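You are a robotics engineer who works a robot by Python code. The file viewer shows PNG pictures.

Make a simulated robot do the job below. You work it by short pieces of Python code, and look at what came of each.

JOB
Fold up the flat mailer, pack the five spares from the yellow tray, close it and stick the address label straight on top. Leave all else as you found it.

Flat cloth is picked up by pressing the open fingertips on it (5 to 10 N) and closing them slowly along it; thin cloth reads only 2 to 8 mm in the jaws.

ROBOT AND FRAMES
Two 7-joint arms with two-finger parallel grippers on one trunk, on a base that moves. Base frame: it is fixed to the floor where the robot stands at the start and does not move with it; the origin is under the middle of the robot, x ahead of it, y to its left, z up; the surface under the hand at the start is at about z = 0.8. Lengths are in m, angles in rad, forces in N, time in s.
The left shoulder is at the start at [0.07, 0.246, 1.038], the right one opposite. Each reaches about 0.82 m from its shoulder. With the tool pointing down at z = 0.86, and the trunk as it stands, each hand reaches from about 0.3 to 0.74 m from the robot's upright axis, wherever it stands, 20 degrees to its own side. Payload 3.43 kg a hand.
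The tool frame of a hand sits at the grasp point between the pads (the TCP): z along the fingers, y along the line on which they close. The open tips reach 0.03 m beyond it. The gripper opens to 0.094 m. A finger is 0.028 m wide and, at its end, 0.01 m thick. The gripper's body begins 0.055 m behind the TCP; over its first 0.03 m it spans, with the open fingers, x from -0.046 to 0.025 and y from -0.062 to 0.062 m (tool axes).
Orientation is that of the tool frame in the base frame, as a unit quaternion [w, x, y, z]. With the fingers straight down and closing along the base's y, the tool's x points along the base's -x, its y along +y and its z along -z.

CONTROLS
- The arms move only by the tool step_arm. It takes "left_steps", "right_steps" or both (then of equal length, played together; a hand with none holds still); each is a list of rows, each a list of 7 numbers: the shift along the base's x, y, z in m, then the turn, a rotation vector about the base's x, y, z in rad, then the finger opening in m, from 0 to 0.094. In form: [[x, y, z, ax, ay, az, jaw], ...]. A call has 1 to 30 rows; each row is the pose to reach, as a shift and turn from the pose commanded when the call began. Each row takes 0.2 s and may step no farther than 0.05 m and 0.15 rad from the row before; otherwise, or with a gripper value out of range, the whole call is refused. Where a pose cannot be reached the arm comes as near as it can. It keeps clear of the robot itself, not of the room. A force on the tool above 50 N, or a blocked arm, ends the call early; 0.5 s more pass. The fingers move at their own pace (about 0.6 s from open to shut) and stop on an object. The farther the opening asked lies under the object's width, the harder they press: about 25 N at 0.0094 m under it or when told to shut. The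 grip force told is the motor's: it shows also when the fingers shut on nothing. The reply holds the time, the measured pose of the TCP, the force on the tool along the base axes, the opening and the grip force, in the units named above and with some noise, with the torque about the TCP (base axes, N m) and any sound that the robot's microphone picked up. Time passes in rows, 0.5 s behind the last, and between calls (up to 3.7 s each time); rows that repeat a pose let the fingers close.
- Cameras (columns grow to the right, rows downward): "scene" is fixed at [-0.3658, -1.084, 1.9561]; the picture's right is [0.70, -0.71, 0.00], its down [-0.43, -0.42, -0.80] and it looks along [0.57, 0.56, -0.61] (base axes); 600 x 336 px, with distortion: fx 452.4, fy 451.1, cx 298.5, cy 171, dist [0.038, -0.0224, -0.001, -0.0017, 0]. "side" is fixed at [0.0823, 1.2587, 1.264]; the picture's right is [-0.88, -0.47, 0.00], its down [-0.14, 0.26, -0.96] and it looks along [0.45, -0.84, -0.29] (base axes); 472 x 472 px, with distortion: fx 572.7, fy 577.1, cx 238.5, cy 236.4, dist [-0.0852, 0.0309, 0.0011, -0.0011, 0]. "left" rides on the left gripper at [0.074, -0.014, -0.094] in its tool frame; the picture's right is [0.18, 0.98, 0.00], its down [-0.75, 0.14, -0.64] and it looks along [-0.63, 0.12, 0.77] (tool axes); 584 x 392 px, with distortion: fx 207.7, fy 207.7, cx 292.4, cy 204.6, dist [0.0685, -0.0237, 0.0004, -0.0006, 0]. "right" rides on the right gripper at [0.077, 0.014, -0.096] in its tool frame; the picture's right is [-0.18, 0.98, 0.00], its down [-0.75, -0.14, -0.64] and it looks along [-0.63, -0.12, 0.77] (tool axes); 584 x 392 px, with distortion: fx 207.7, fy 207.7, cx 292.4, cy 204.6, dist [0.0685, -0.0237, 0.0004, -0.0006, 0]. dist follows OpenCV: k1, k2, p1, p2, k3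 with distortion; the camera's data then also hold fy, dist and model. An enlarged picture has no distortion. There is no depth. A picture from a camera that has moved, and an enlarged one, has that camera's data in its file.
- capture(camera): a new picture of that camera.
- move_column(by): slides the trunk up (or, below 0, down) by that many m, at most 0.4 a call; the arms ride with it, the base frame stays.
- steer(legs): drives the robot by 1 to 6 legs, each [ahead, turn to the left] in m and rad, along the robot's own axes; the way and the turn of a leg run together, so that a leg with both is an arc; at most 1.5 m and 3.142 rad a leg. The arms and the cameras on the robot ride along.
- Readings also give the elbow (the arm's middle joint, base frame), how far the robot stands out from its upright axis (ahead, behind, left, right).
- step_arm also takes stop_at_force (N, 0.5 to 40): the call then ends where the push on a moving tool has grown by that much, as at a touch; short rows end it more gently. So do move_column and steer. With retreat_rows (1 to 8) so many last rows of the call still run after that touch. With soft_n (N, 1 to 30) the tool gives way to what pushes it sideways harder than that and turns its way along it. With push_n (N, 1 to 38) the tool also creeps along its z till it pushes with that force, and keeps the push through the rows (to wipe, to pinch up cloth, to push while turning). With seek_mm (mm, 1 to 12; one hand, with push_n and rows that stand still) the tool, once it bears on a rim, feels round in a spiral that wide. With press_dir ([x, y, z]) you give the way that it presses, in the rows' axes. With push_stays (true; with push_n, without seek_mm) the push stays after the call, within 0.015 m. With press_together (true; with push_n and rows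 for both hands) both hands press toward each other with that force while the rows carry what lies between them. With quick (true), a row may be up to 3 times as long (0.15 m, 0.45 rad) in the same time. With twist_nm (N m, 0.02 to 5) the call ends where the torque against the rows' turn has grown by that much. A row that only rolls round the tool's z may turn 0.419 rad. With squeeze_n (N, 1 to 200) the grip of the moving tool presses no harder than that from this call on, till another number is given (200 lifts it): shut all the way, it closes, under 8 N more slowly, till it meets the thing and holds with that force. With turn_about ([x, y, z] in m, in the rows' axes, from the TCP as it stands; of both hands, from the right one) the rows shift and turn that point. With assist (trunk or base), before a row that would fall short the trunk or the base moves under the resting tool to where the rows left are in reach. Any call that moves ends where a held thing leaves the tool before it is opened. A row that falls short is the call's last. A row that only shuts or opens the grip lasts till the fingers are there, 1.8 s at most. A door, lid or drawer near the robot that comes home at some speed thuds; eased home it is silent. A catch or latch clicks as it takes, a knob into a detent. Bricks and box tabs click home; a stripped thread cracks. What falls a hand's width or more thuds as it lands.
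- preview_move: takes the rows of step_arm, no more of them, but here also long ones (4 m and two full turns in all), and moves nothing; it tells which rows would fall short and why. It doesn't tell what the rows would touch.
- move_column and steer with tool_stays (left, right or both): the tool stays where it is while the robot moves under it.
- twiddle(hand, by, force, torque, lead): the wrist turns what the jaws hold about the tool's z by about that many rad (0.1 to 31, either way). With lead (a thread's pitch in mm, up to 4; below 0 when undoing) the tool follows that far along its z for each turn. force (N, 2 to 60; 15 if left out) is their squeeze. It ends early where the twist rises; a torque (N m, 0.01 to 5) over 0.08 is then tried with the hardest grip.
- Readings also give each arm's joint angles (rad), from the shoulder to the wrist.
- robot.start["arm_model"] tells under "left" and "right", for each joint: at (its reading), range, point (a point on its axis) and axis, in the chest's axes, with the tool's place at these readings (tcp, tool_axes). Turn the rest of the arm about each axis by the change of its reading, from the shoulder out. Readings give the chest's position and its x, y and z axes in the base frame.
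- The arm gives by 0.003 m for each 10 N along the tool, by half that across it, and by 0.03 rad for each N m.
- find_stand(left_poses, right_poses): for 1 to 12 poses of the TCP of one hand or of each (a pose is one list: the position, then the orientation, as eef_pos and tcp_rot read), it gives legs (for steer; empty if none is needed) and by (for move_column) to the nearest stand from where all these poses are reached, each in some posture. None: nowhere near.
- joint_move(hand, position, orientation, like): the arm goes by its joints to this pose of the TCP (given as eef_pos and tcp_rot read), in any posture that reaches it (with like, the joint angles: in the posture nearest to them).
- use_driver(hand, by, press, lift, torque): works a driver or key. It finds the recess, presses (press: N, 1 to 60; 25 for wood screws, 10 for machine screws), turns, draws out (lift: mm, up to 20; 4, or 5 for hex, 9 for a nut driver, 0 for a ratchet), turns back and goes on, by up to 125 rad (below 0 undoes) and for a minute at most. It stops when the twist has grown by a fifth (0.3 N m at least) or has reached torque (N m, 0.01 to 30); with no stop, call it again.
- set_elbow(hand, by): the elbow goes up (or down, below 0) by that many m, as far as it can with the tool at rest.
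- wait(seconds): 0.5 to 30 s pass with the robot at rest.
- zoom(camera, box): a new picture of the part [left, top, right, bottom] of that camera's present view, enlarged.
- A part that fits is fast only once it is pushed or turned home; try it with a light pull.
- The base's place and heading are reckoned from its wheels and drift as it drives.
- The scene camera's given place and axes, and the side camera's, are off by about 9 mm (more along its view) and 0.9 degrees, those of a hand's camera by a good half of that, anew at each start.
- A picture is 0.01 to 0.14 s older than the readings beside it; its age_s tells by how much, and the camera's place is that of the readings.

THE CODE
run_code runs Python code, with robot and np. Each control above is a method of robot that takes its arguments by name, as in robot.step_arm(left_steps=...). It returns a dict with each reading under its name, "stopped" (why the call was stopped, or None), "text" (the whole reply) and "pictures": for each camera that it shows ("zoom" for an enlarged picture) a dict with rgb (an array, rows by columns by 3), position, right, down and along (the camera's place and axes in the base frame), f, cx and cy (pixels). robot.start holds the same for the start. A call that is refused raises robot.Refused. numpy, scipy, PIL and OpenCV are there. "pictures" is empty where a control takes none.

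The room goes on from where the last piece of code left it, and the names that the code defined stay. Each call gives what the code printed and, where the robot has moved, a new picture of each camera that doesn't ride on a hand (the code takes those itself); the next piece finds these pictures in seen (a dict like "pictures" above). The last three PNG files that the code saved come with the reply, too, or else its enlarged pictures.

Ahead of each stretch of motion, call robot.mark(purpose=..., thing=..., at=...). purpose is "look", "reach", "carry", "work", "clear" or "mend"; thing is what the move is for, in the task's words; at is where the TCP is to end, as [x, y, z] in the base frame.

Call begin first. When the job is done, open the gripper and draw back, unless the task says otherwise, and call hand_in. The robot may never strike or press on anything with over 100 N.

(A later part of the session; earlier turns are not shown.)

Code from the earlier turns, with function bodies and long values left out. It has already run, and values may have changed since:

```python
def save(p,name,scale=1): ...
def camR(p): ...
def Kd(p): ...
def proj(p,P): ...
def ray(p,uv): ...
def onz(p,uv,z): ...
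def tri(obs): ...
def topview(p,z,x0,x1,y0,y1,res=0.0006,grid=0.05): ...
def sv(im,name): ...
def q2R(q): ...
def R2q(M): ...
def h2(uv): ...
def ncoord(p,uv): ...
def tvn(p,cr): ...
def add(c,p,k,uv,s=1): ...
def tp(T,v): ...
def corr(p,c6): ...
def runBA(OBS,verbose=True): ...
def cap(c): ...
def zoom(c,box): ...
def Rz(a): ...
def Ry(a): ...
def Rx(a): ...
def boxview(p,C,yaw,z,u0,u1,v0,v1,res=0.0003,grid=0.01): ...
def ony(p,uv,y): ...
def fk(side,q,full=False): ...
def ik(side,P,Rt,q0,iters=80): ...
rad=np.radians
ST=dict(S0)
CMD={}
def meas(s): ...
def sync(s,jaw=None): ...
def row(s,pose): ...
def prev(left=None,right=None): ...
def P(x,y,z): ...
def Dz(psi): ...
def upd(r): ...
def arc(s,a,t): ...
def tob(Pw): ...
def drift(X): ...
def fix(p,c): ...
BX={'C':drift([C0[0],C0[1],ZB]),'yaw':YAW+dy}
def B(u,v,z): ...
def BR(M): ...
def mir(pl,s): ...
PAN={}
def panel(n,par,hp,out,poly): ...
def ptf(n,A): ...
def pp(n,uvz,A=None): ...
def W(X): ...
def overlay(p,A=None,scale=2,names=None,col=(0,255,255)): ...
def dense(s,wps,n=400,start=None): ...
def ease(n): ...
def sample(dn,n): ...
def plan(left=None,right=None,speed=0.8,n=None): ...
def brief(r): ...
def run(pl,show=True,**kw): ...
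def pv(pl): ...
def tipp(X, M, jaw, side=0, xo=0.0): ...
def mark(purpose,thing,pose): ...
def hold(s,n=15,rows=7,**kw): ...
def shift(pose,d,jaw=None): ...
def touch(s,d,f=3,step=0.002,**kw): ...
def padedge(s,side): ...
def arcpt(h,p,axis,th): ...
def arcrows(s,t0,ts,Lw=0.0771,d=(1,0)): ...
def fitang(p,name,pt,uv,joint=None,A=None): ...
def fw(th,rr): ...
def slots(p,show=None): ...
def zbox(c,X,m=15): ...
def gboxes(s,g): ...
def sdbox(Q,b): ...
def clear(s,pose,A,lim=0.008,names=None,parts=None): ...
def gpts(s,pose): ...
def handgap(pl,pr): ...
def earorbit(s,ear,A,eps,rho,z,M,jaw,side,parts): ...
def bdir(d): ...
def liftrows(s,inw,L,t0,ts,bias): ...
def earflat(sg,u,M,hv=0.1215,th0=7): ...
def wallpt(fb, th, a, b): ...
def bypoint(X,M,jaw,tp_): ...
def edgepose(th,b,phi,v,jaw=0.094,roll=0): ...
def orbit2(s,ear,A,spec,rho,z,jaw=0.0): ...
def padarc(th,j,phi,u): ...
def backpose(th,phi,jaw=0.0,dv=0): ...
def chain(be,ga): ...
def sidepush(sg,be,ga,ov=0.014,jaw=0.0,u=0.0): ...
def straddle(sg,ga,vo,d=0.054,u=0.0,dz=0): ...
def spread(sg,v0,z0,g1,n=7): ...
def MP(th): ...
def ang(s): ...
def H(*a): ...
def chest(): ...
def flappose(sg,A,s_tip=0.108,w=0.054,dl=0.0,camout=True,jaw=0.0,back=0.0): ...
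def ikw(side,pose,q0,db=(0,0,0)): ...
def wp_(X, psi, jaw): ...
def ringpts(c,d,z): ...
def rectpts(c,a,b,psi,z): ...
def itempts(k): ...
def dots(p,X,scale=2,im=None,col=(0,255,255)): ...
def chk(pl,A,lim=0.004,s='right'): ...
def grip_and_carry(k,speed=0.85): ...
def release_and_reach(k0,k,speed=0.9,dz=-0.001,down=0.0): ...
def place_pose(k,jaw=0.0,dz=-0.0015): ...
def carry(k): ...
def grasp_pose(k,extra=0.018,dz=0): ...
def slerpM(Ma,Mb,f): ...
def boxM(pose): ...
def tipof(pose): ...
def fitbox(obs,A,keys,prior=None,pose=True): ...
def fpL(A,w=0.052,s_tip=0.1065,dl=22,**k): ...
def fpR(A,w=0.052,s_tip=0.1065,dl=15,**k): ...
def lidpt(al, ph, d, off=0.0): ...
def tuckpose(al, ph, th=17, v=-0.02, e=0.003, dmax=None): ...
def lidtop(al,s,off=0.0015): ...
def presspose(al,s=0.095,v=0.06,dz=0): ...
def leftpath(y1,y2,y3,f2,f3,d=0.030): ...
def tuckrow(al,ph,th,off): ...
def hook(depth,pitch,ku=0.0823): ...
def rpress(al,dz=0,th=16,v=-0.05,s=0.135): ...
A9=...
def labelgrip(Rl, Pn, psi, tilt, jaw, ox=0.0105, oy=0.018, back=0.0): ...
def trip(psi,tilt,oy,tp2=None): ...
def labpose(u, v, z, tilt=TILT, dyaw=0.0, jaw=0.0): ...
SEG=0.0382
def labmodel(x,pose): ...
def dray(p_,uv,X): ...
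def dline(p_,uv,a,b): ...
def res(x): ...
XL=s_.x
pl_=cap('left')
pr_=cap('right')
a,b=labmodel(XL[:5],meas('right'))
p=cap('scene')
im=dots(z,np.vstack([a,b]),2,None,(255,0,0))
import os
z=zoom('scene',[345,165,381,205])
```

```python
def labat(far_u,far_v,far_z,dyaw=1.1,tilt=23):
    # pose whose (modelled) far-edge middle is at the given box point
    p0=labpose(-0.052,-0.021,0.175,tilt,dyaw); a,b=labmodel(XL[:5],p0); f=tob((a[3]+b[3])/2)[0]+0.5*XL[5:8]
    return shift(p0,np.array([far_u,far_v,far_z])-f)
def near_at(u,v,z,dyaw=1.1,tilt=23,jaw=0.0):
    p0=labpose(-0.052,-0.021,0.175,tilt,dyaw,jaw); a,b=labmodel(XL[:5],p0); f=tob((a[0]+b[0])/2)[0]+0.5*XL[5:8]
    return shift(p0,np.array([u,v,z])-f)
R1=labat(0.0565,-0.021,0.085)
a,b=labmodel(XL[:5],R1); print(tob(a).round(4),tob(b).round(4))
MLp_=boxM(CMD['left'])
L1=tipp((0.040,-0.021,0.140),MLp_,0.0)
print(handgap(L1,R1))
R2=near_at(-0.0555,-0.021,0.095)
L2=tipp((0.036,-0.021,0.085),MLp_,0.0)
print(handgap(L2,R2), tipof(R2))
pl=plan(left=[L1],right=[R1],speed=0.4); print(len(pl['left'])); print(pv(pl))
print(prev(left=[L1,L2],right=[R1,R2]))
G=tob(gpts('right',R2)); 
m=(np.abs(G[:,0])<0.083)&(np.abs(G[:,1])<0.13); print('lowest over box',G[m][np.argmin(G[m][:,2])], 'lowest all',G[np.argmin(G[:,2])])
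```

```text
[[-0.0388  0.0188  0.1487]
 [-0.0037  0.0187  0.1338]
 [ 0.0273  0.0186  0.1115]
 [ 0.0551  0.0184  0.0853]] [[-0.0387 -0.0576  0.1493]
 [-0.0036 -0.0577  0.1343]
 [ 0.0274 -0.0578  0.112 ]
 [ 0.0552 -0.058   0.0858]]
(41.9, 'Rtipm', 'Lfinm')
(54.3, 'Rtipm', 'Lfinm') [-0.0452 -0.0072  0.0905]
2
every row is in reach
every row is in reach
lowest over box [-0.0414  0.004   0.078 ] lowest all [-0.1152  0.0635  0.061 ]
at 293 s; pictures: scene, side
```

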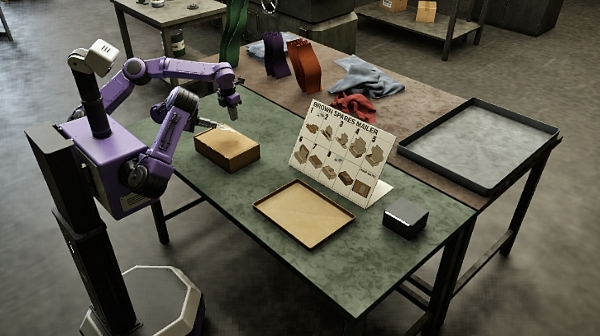

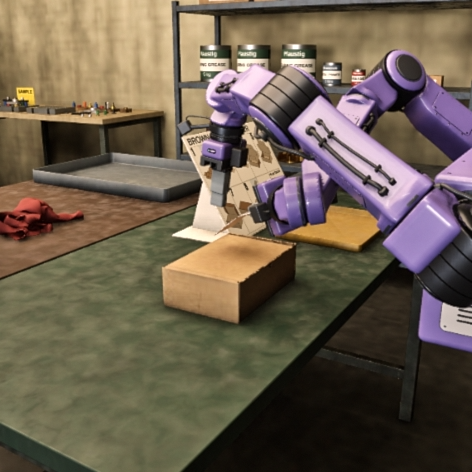

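```python
print(clear('right',R2,A9,0.012))
mark('carry','address label',R1)
pl=plan(left=[L1],right=[R1],n=6)
r=run(pl)
pl_=cap('left')
a,b=labmodel(XL[:5],meas('right'))
z=zbox('left',np.array([[0.085,0.125,0.078],[0.085,-0.125,0.078],[-0.085,0.125,0.078],[-0.085,-0.125,0.078]]),8); ZL=z
im=overlay(z,A9,2,names=['lid']); im=dots(z,np.vstack([a,b]),2,im,(255,0,0)); sv(im,'a.png')
z=zbox('side',np.array([[-0.08,-0.06,0.07],[0.08,0.02,0.16],[-0.08,0.02,0.07],[0.08,-0.06,0.16]])); ZS=z
sv(dots(z,np.vstack([a,b]),2,None,(255,0,0)),'b.png')
```

```text
[('lid', 'tipp', 1.4), ('lid', 'finp', 5.0), ('lid', 'tipm', 10.3), ('tuck', 'finp', 9.1)]
t 294.3 stopped: None
l tip(box) [ 0.0375 -0.0208  0.1393] err [-2.7  0.4 -0.7] F [0.9, -0.1, 0.1] M [0.0, -0.04, -0.02] gap 0.0000 grip 19.8
r tip(box) [-0.0274 -0.007   0.1434] err [-0.1 -0.2 -0.5] F [0.8, 0.0, -0.8] M [0.01, -0.01, 0.03] gap 0.0007 grip 25.3
left joints allow a turn about the tool's z of: [3.316, -2.618]
right joints allow a turn about the tool's z of: [0.698, -4.712]
at 294 s; pictures: scene, side, a.png, b.png
```

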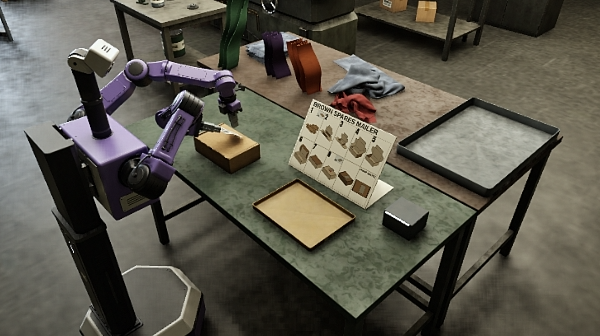

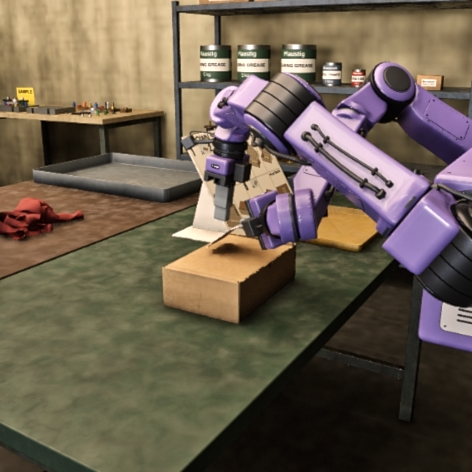

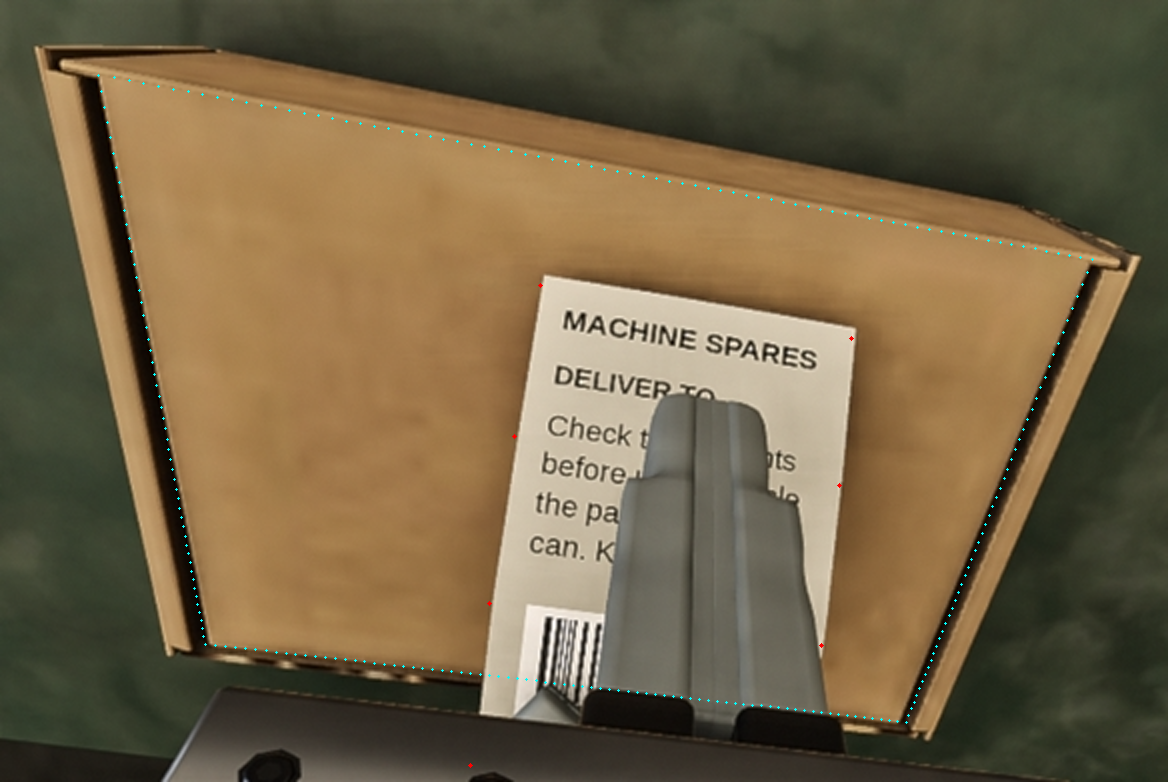

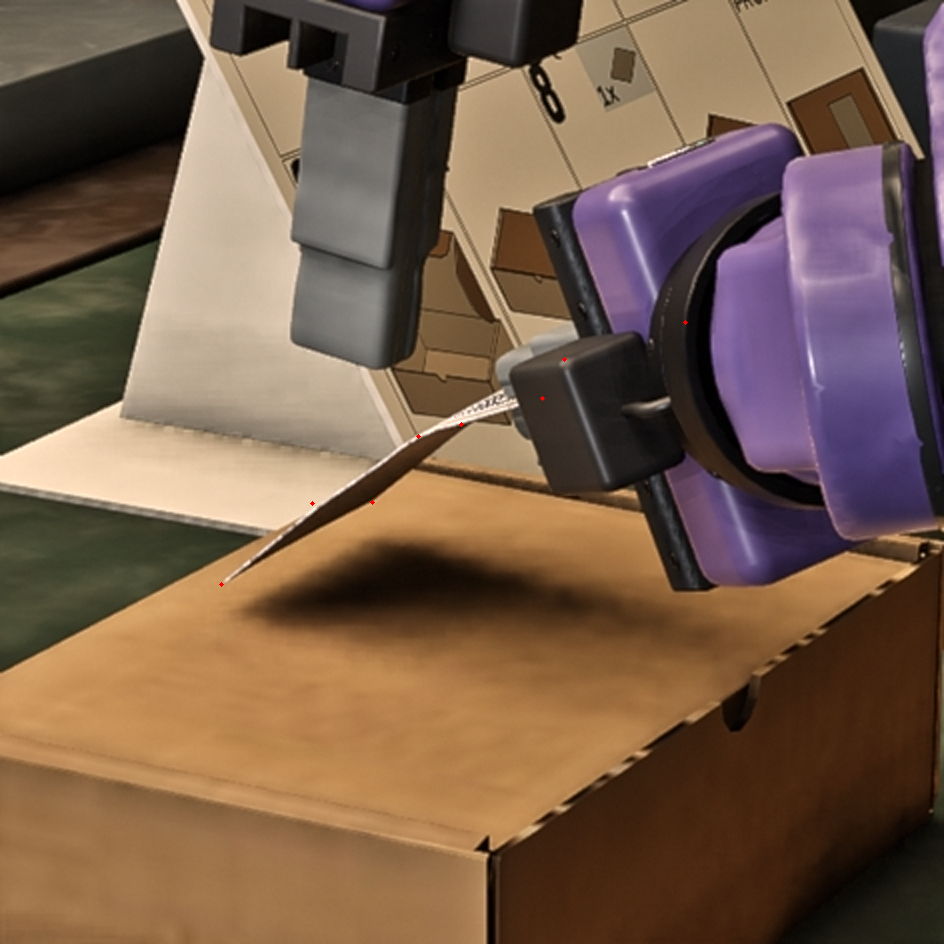

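```python
def bp(p,xy,z): return tob(onz(p,H(xy),z+BX['C'][2]))
e=bp(ZL,[[544,275.5],[856,328]],0.085); print(e.round(4), np.degrees(np.arctan2(-(e[0,0]-e[1,0]),e[0,1]-e[1,1])), np.linalg.norm(e[0]-e[1]), e.mean(0))
k=bp(ZL,[[37,46],[1140,257]],0.079); print(k.round(4), np.degrees(np.arctan2(-(k[0,0]-k[1,0]),k[0,1]-k[1,1])),k.mean(0))
k=bp(ZL,[[99,75],[1089,265]],0.078); print(k.round(4), np.degrees(np.arctan2(-(k[0,0]-k[1,0]),k[0,1]-k[1,1])),k.mean(0))
k=bp(ZL,[[166,655],[929,739]],0.079); print(k.round(4), np.degrees(np.arctan2(-(k[0,0]-k[1,0]),k[0,1]-k[1,1])),k.mean(0))
k=bp(ZL,[[37,46],[166,655]],0.079); print(np.degrees(np.arctan2(k[0,1]-k[1,1],k[0,0]-k[1,0])))
k=bp(ZL,[[1140,257],[929,739]],0.079); print(np.degrees(np.arctan2(k[0,1]-k[1,1],k[0,0]-k[1,0])))
```

```text
[[ 0.0573  0.0169  0.085 ]
 [ 0.0573 -0.0591  0.085 ]] 0.028121678402810452 0.07606532604428115 [ 0.0573 -0.0211  0.085 ]
[[ 0.0849  0.1244  0.079 ]
 [ 0.084  -0.125   0.079 ]] -0.19195304022174947 [ 0.0844 -0.0003  0.079 ]
[[ 0.0814  0.1136  0.078 ]
 [ 0.08   -0.1138  0.078 ]] -0.3555211572128688 [ 0.0807 -0.0001  0.078 ]
[[-0.078   0.1254  0.079 ]
 [-0.0783 -0.1239  0.079 ]] -0.08403434571360756 [-0.0782  0.0007  0.079 ]
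-0.36355241989190606
-0.3906702291605301
at 294 s; pictures: none, as the robot has not moved
```

```python
DY=0.85; FU=0.0588
wps=[]
for x in [0,3,6,9,12,14.4]:
    a2=35.7-2*x; a3=max(0,43.3-3*x)
    h=SEG*(np.sin(rad(23))+np.sin(rad(a2))+np.sin(rad(a3))); l=SEG*(np.cos(rad(23))+np.cos(rad(a2))+np.cos(rad(a3)))
    wps.append(near_at(FU-l,-0.021,0.0778+h,DY))
wps.append(near_at(FU-0.1115,-0.021,0.0935,DY)); R2=wps[-1]
for w in wps: print(tipof(w).round(4))
L2=tipp((0.0415,-0.021,0.087),Dz(180),0.0)
print(handgap(L2,R2), clear('right',R2,A9,0.006))
pl=plan(left=[L2],right=wps,n=12); print(pv(pl))
for l_,r_ in zip(pl['left'],pl['right']): print(tipof(l_).round(4),tipof(r_).round(4),handgap(l_,r_)[0])
```

```text
[-0.0249 -0.0072  0.1367]
[-0.0308 -0.0072  0.1287]
[-0.0356 -0.0072  0.1199]
[-0.0391 -0.0072  0.1106]
[-0.0413 -0.0072  0.1009]
[-0.0422 -0.0072  0.0929]
[-0.0424 -0.0072  0.089 ]
(60.1, 'Rtipm', 'Ltipm') [('lid', 'tipp', -0.4), ('lid', 'finp', 3.8)]
every row is in reach
[ 0.0401 -0.021   0.1375] [-0.0258 -0.007   0.1415] 40.9
[ 0.0402 -0.021   0.1324] [-0.025  -0.0072  0.136 ] 40.7
[ 0.0404 -0.021   0.1273] [-0.0284 -0.0072  0.1315] 44.1
[ 0.0405 -0.021   0.1223] [-0.0318 -0.0072  0.127 ] 47.6
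[ 0.0406 -0.021   0.1172] [-0.0346 -0.0072  0.122 ] 50.6
[ 0.0408 -0.021   0.1122] [-0.0369 -0.0072  0.1168] 53.3
[ 0.0409 -0.021   0.1071] [-0.0388 -0.0072  0.1115] 55.5
[ 0.0411 -0.021   0.1021] [-0.0403 -0.0072  0.106 ] 57.3
[ 0.0412 -0.021   0.0971] [-0.0414 -0.0072  0.1004] 58.6
[ 0.0414 -0.021   0.092 ] [-0.042  -0.0072  0.0947] 59.5
[ 0.0415 -0.021   0.0885] [-0.0423 -0.0072  0.0907] 60.0
[ 0.0415 -0.021   0.087 ] [-0.0424 -0.0072  0.089 ] 60.1
at 294 s; pictures: scene, side
```

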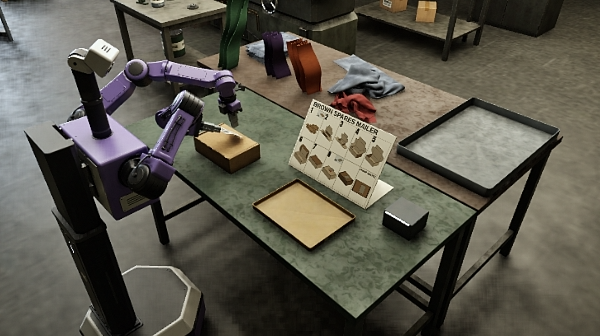

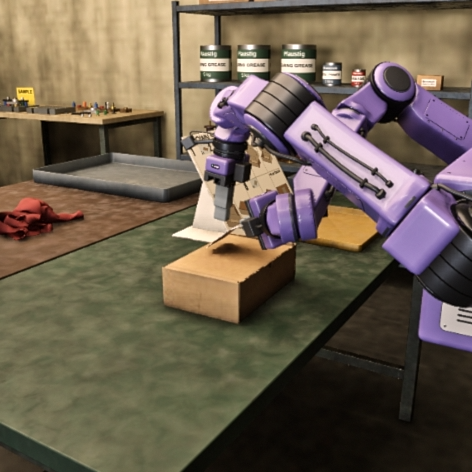

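```python
mark('carry','address label',R2)
r=run(pl)
def looks():
    global ZL,ZS
    ZL=zbox('left',np.array([[0.085,0.125,0.078],[0.085,-0.125,0.078],[-0.085,0.125,0.078],[-0.085,-0.125,0.078]]),8)
    sv(overlay(ZL,A9,2,names=['lid']),'a.png')
    ZS=zbox('side',np.array([[-0.08,-0.06,0.06],[0.08,0.02,0.12],[-0.08,0.02,0.06],[0.08,-0.06,0.12]]),8); save(ZS,'b.png',2)
    save(cap('right'),'c.png',2)
looks()
```

```text
t 297.2 stopped: None
l tip(box) [ 0.0404 -0.021   0.0855] err [-1.4  0.1 -1.5] F [-0.3, 0.0, -0.3] M [0.0, -0.01, 0.03] gap 0.0000 grip 19.2
r tip(box) [-0.043  -0.0061  0.087 ] err [-0.7  1.  -2.1] F [-0.1, -0.1, -0.2] M [-0.01, 0.05, -0.01] gap 0.0007 grip 25.3
left joints allow a turn about the tool's z of: [3.316, -2.618]
right joints allow a turn about the tool's z of: [0.349, -4.712]
at 297 s; pictures: scene, side, a.png, b.png, c.png
```

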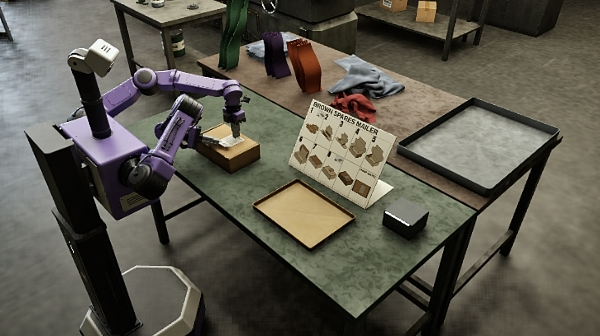

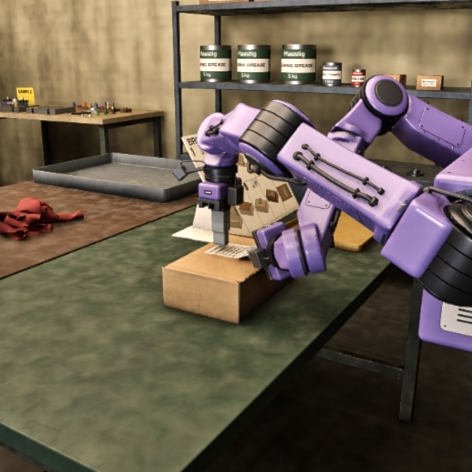

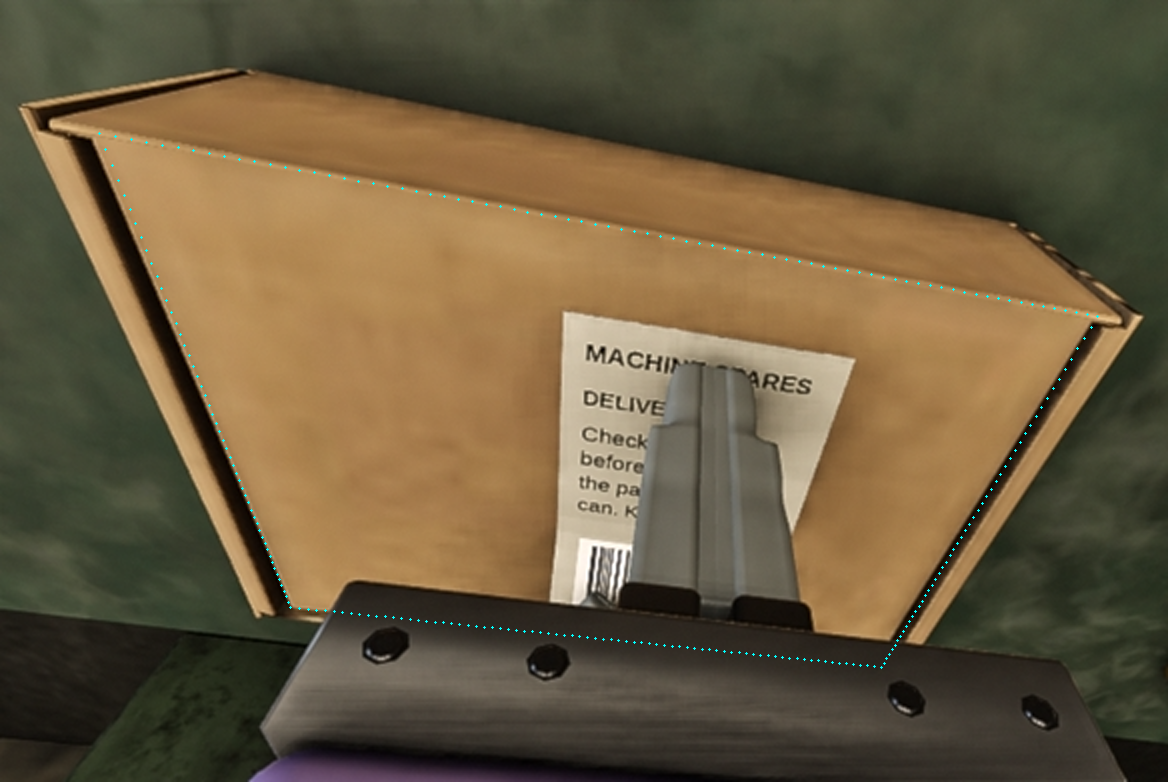

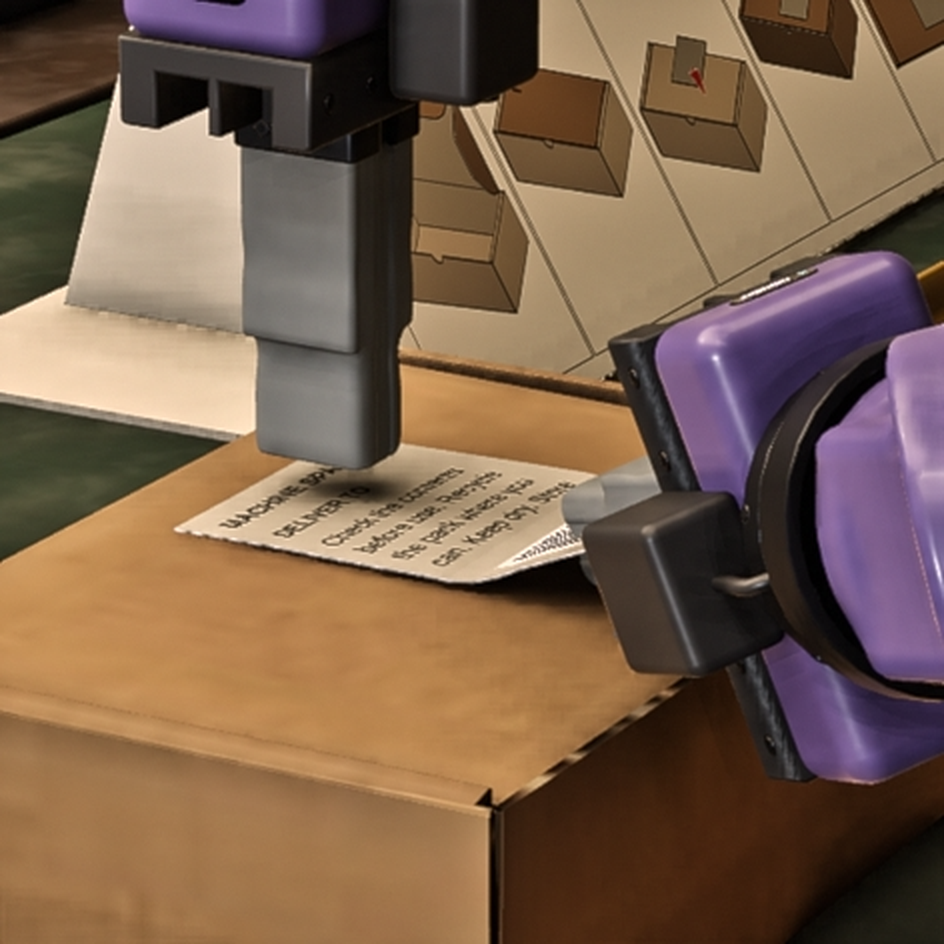

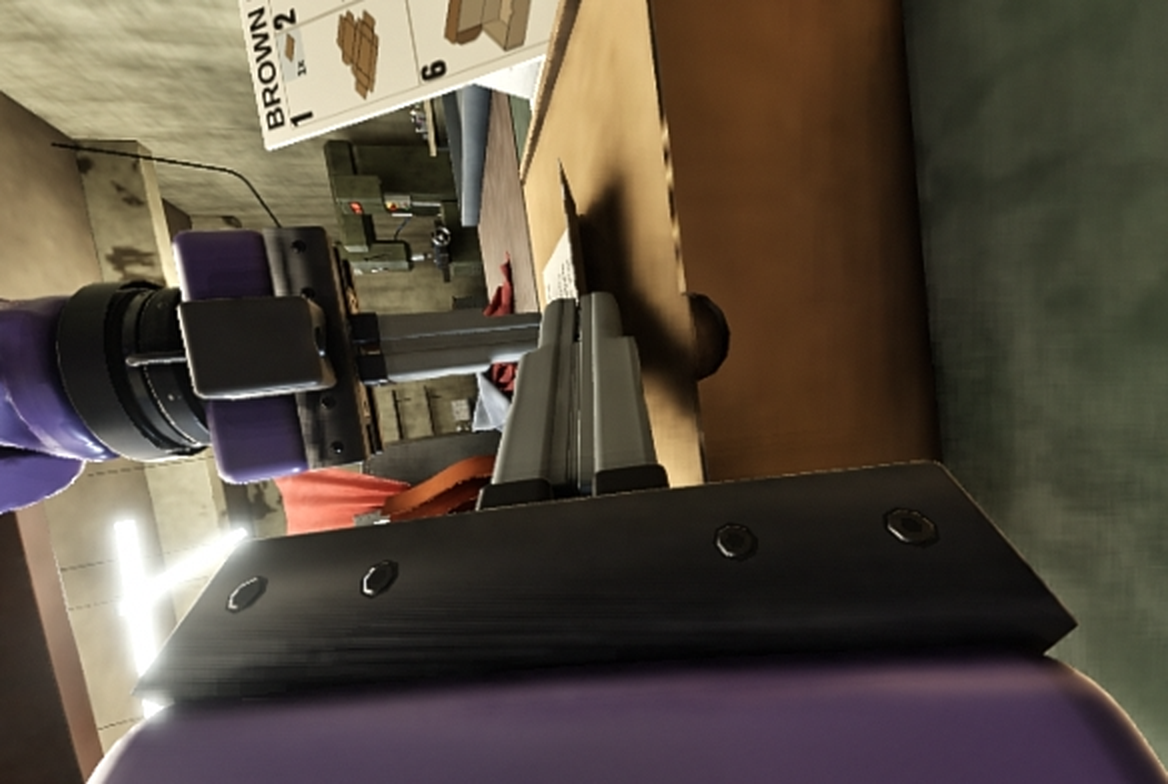

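```python
def angv(k): return round(float(np.degrees(np.arctan2(-(k[0,0]-k[1,0]),k[0,1]-k[1,1]))),2)
def angu(k): return round(float(np.degrees(np.arctan2(k[0,1]-k[1,1],k[0,0]-k[1,0]))),2)
e=bp(ZL,[[563.5,311.5],[855,359]],0.078); print(e.round(4),angv(e),e.mean(0).round(4))
k=bp(ZL,[[21,107],[1143,316]],0.079); print(k.round(4),angv(k),k.mean(0).round(4))
k=bp(ZL,[[93,139],[1092,323]],0.078); print(k.round(4),angv(k),k.mean(0).round(4))
k=bp(ZL,[[21,107],[256,616]],0.079); print(k.round(4),angu(k))
k=bp(ZL,[[1143,316],[926,642]],0.079); print(k.round(4),angu(k))
k=bp(ZL,[[563.5,311.5],[557,530]],0.078); print(k.round(4),angu(k))
k=bp(ZL,[[855,359],[795,530]],0.078); print(k.round(4),angu(k))
```

```text
[[ 0.0602  0.0181  0.078 ]
 [ 0.0603 -0.0571  0.078 ]] 0.12 [ 0.0602 -0.0195  0.078 ]
[[ 0.0848  0.1249  0.079 ]
 [ 0.0845 -0.1235  0.079 ]] -0.06 [0.0847 0.0007 0.079 ]
[[ 0.0809  0.1144  0.078 ]
 [ 0.0803 -0.1127  0.078 ]] -0.14 [0.0806 0.0008 0.078 ]
[[ 0.0848  0.1249  0.079 ]
 [-0.0767  0.1254  0.079 ]] -0.17
[[ 0.0845 -0.1235  0.079 ]
 [-0.0504 -0.1236  0.079 ]] 0.07
[[ 0.0602  0.0181  0.078 ]
 [-0.0152  0.0183  0.078 ]] -0.14
[[ 0.0603 -0.0571  0.078 ]
 [-0.002  -0.058   0.078 ]] 0.79
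at 297 s; pictures: none, as the robot has not moved
```

```python
for u in (0.004,): print(handgap(tipp((u,-0.020,0.076),Dz(180),0),CMD['right']),handgap(tipp((u,-0.020,0.086),Dz(180),0),(CMD['right'][0],CMD['right'][1],0.008)))
mark('work','address label',tipp((0.0415,-0.021,0.077),Dz(180),0))
r=touch('left',(0,0,-0.016),f=7,step=0.002)
looks()
```

```text
(23.9, 'Rtipm', 'Lfinm') (23.7, 'Rtipm', 'Ltipm')
t 299.4 stopped: stopped in row 8 (left hand): the force on the tool changed by as much as was asked; the commanded pose now lies on the row's line, as far along as the tool got
l tip(box) [ 0.0408 -0.0205  0.077 ] err [0. 0. 0.] F [-0.1, -0.2, -0.3] M [0.03, -0.03, 0.0] gap 0.0000 grip 19.6
r tip(box) [-0.0431 -0.0061  0.0865] err [-0.7  1.1 -2.5] F [-0.6, -0.5, 0.9] M [0.05, 0.0, -0.03] gap 0.0007 grip 24.9
left joints allow a turn about the tool's z of: [3.316, -2.618]
stopped in row 8 (left hand): the force on the tool changed by as much as was asked; the commanded pose now lies on the row's line, as far along as the tool got
at 299 s; pictures: scene, side, a.png, b.png, c.png
```

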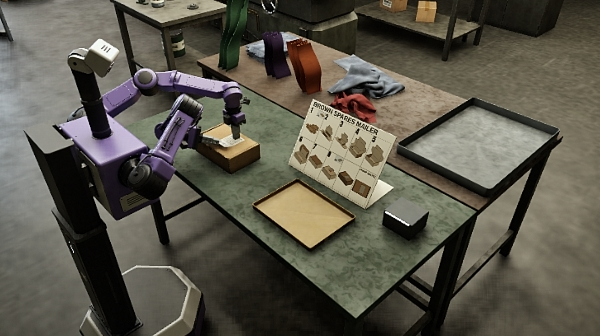

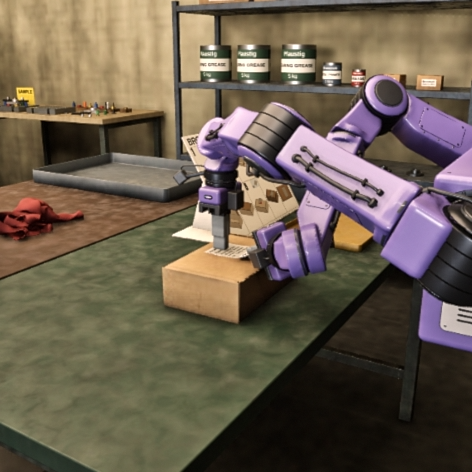

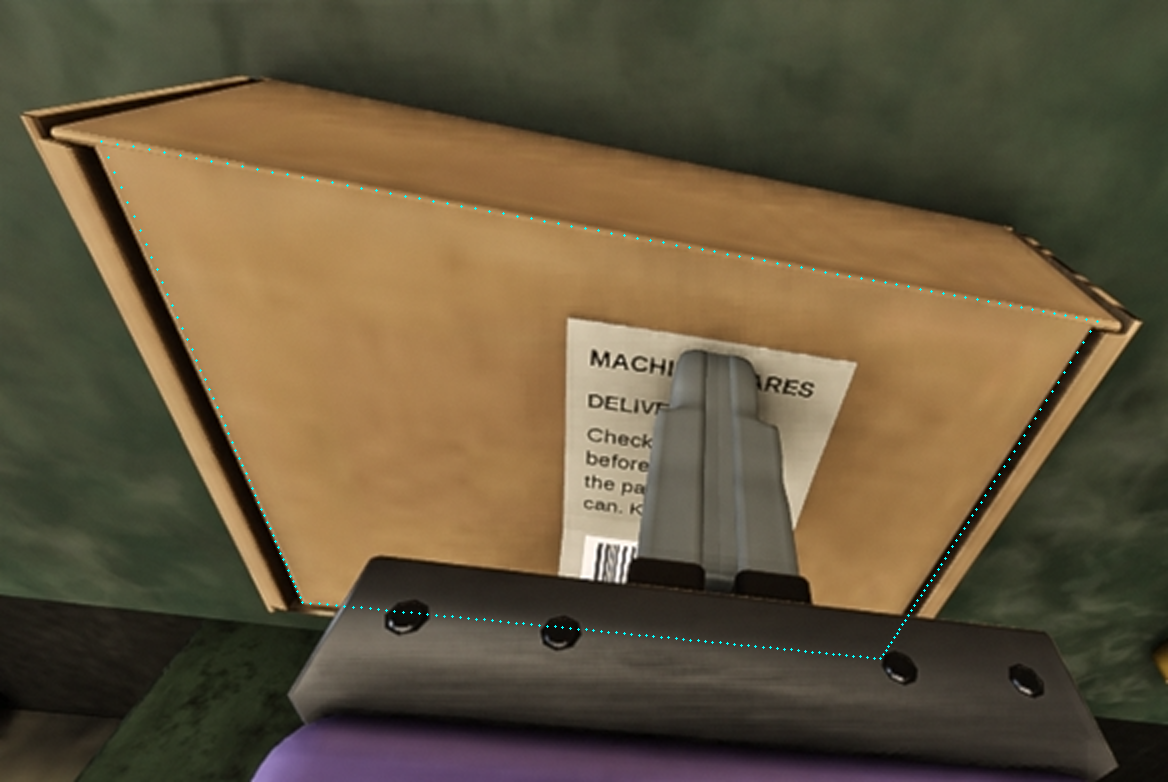

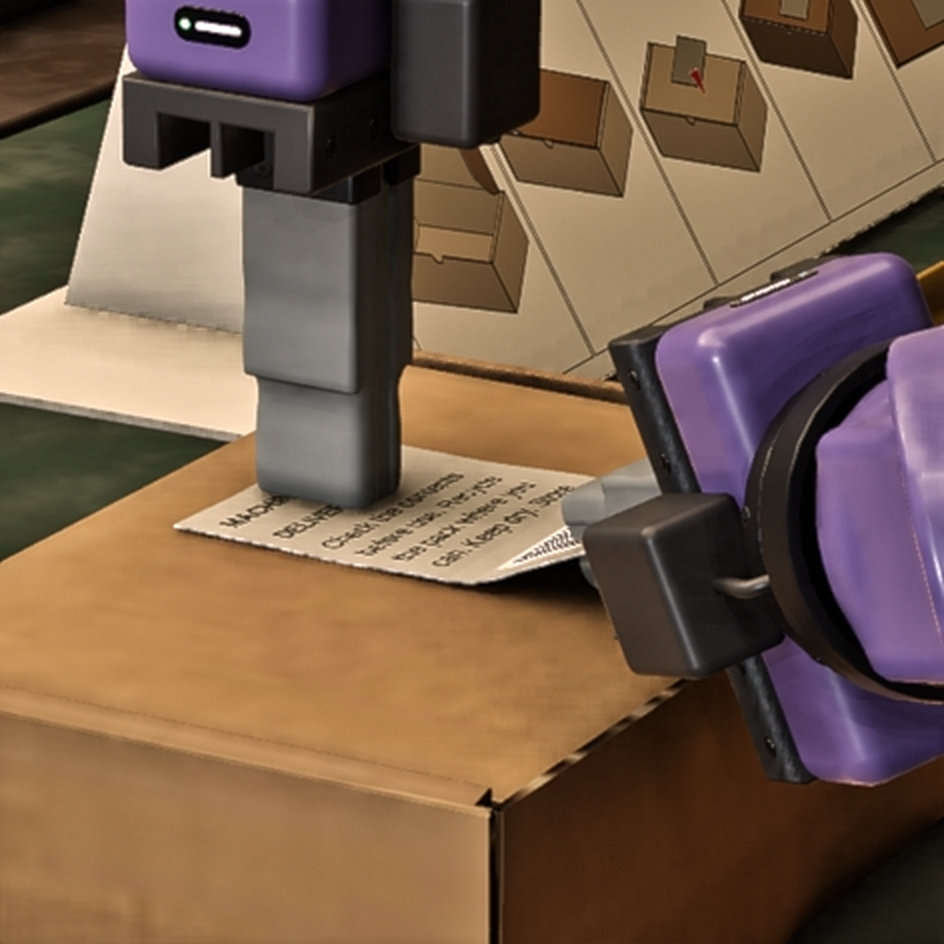

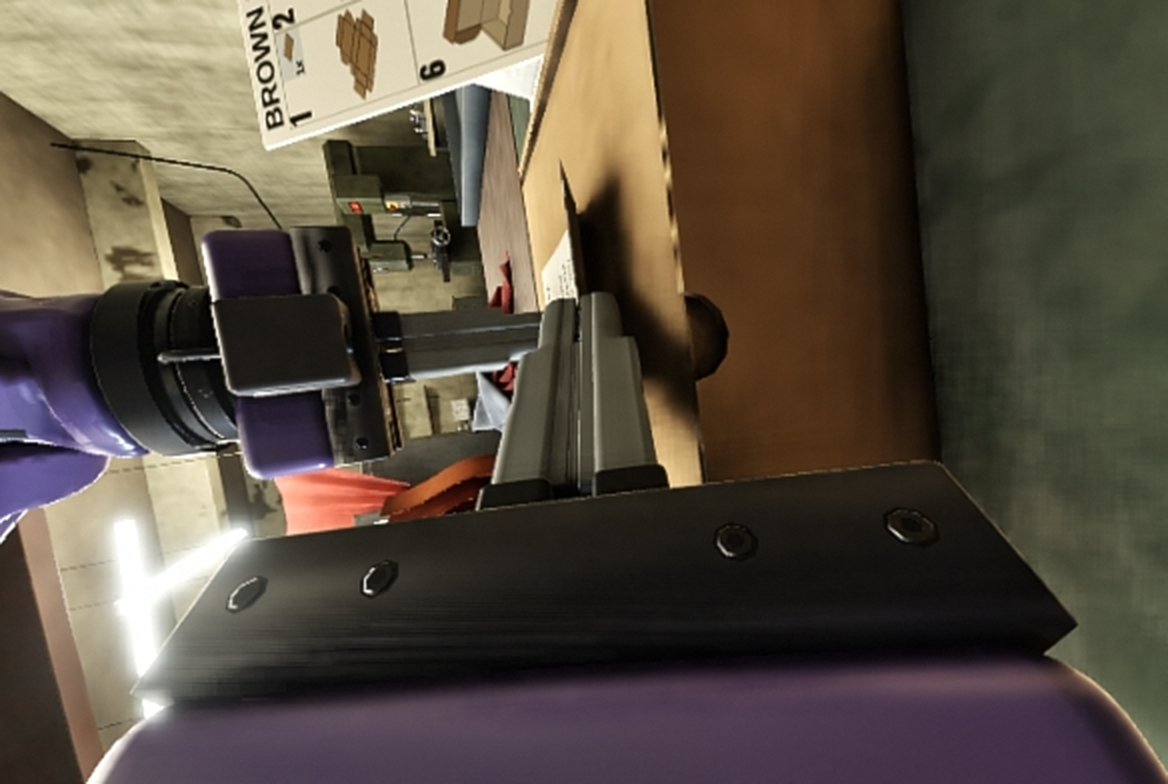

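```python
p0=CMD['right']; Rm=p0[1]; up=-Rm[:,1] if Rm[2,1]<0 else Rm[:,1]
O1=(p0[0]+0.004*up,Rm,0.009)
O2=(O1[0]-0.020*Rm[:,2],Rm,0.010)
O3=(O1[0]-0.045*Rm[:,2]+np.array([0,0,0.001]),Rm,0.012)
print(tipof(O1),tipof(O2),tipof(O3))
for tip,yaw,tilt in [((-0.15,-0.06,0.17),-10,25),((-0.14,-0.12,0.19),0,30),((-0.13,-0.16,0.20),10,35)]:
    M=Rz(rad(yaw))@Ry(rad(tilt))@Ry(rad(-90))@Dz(90)
    O4=tipp(tip,M,0.04)
    pl=plan(right=[O2,O3,shift(O3,(-0.025,-0.005,0.025),0.02),O4],speed=0.6)
    print(tip,len(pl['right']),pv(pl),chk(pl,A9,0.0),min(handgap(CMD['left'],q)[0] for q in pl['right']))
print(ST['right_elbow'] if 'right_elbow' in ST else [k for k in ST])
```

```text
[-0.0408 -0.0072  0.0927] [-0.0555  0.0049  0.0989] [-0.0739  0.02    0.1076]
(-0.15, -0.06, 0.17) 10 right hand would fall short: row 10 (row 10: joint 4 at its end (1 is at the shoulder); short by 0.007 m and 0.017 rad; the last pose is in reach with the trunk moved by -0.05 m; with assist the robot looks for a place from which the rows are in reach) [] 66.9
(-0.14, -0.12, 0.19) 12 right hand would fall short: row 10, 11, 12 (row 10: joint 4 at its end (1 is at the shoulder); short by 0.03 m and 0.087 rad; the last pose is in reach with the trunk moved by -0.15 m; with assist the robot looks for a place from which the rows are in reach) [] 66.9
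(-0.13, -0.16, 0.2) 14 right hand would fall short: row 10, 11, 12, 13, 14 (row 10: joint 4 at its end (1 is at the shoulder); short by 0.008 m and 0.017 rad; the last pose is in reach with the trunk moved by -0.1 m; with assist the robot looks for a place from which the rows are in reach) [] 66.9
[0.366, 0.1735, 1.1741]
at 299 s; pictures: scene, side
```

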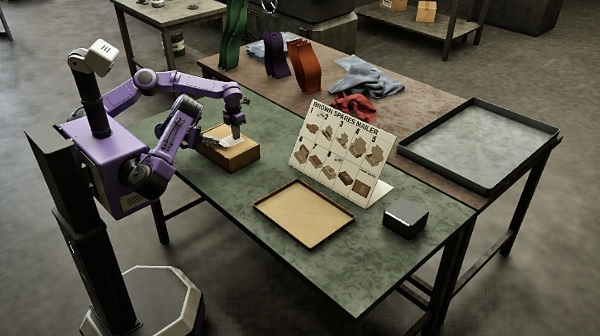

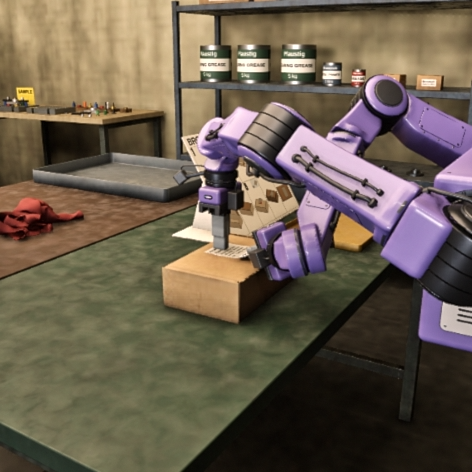

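```python
Mr=boxM(p0); Ln=tipp((-0.037,-0.020,0.074),Dz(180),0)
for tip,dy in [((-0.125,0.045,0.14),0),((-0.13,0.03,0.15),0),((-0.14,0.06,0.15),0),((-0.135,0.0,0.14),0)]:
    O4=tipp(tip,Rz(rad(dy))@Mr,0.04)
    pl=plan(right=[O2,O3,O4],speed=0.6)
    print(tip,len(pl['right']),pv(pl),chk(pl,A9,0.0),handgap(Ln,O4))
print(ST['left_elbow'],ST['left_joint_pos'] if 'left_joint_pos' in ST else [k for k in ST if 'left' in k])
```

```text
(-0.125, 0.045, 0.14) 5 right hand would fall short: row 5 (row 5: the arm would meet the robot's body; short by 0.012 m and 0.0 rad; the last pose is in reach with the trunk moved by -0.25 m; with assist the robot looks for a place from which the rows are in reach) [] (45.0, 'Rtipm', 'Lbump')
(-0.13, 0.03, 0.15) 5 every row is in reach [] (40.5, 'Rtipm', 'Lbump')
(-0.14, 0.06, 0.15) 6 right hand would fall short: row 4, 5, 6 (row 4: the arm would meet the robot's body; short by 0.007 m and 0.0 rad; the last pose is in reach with the trunk moved by -0.25 m; with assist the robot looks for a place from which the rows are in reach) [] (65.9, 'Rtipm', 'Lbump')
(-0.135, 0.0, 0.14) 5 every row is in reach [] (32.8, 'Rtipm', 'Lbump')
[0.4159, 0.5218, 1.1467] ['left_eef_pos', 'left_tcp_rot', 'left_contact_force', 'left_moment', 'left_finger_gap', 'left_gripper_force', 'left_joint angles', 'left_elbow', 'trunk travel left (down, up)', "left joints allow a turn about the tool's z of", 'left_mean force', 'left_still pressing with', 'stopped in row 5 (left hand)', 'stopped in row 6 (left hand)', 'stopped in row 8 (left hand)']
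at 299 s; pictures: scene, side
```

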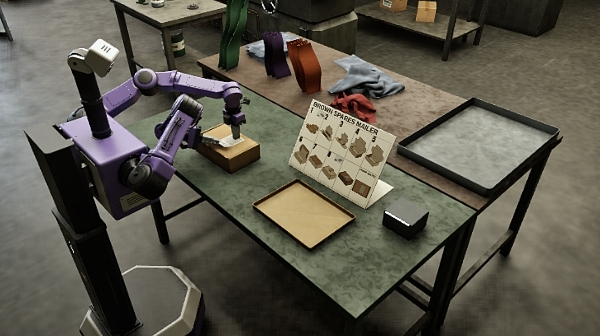

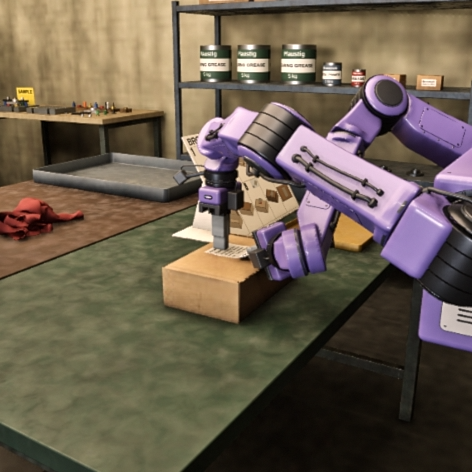

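```python
Lm=tipp((0.002,-0.020,0.085),Dz(180),0); Ln2=tipp((-0.037,-0.020,0.09),Dz(180),0); Lup=tipp((0.03,0.02,0.24),Dz(180),0.06)
for tip,dy,dt in [((-0.145,-0.02,0.13),0,0),((-0.145,-0.04,0.13),0,0),((-0.145,-0.06,0.13),0,0),((-0.14,-0.04,0.14),8,0),((-0.145,-0.09,0.14),0,0)]:
    O4=tipp(tip,Rz(rad(dy))@Mr,0.06)
    pl=plan(right=[O2,O3,O4],speed=0.6); n=len(pl['right'])
    print(tip,n,prev(right=pl['right']+[O4]*4,left=[CMD['left']]*n+[Lm,Ln2,Ln,Lup]),chk(pl,A9,0.002),handgap(Ln,O4))
```

```text
(-0.145, -0.02, 0.13) 6 every row is in reach [] (38.9, 'Rtipm', 'Lbump')
(-0.145, -0.04, 0.13) 7 every row is in reach [] (38.9, 'Rtipm', 'Lbump')
(-0.145, -0.06, 0.13) 7 every row is in reach [] (38.9, 'Rtipm', 'Lbump')
(-0.14, -0.04, 0.14) 7 every row is in reach [] (35.4, 'Rtipm', 'Lbump')
(-0.145, -0.09, 0.14) 8 every row is in reach [] (48.1, 'Rtipm', 'Lbump')
at 299 s; pictures: scene, side
```

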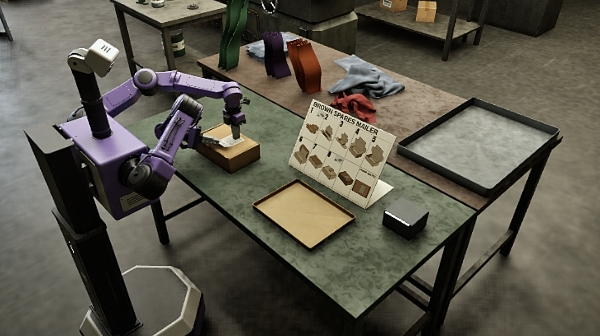

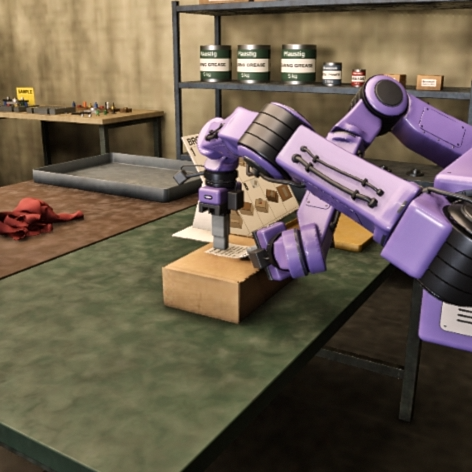

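```python
mark('work','address label',CMD['left'])
r=hold('left',8,5)
mark('clear','address label',O3)
rows=[O1,O1]+plan_rows if False else None
seq=[O1,O1]+[(O1[0]+(O3[0]-O1[0])*t,Rm,0.009+0.003*t) for t in (0.08,0.25,0.48,0.72,0.92,1.0)]
r=run({'right':seq})
looks()
```

```text
t 300.6 stopped: None
l tip(box) [ 0.0408 -0.0206  0.0771] err [0. 0. 0.] F [-0.6, 0.4, 9.7] M [0.03, -0.13, 0.01] gap 0.0000 grip 19.9
r tip(box) [-0.0427 -0.0075  0.0871] err [-0.3 -0.4 -1.9] F [1.3, 0.6, -1.4] M [0.04, 0.09, -0.14] gap 0.0007 grip 25.6
left_mean force: [-0.32, -0.03, 6.53]
right_mean force: [0.67, 0.21, -1.07]
left joints allow a turn about the tool's z of: [3.316, -2.618]
t 303.5 stopped: None
l tip(box) [ 0.0407 -0.0206  0.077 ] err [-0.1  0.  -0.1] F [-0.3, 0.1, 8.0] M [0.0, -0.14, -0.02] gap 0.0000 grip 19.6
r tip(box) [-0.074   0.0204  0.1064] err [-0.3  0.2 -1.2] F [-0.5, -0.5, -0.2] M [-0.01, 0.01, 0.02] gap 0.0115 grip 0.0
right joints allow a turn about the tool's z of: [0.0, -4.887]
at 303 s; pictures: scene, side, a.png, b.png, c.png
```

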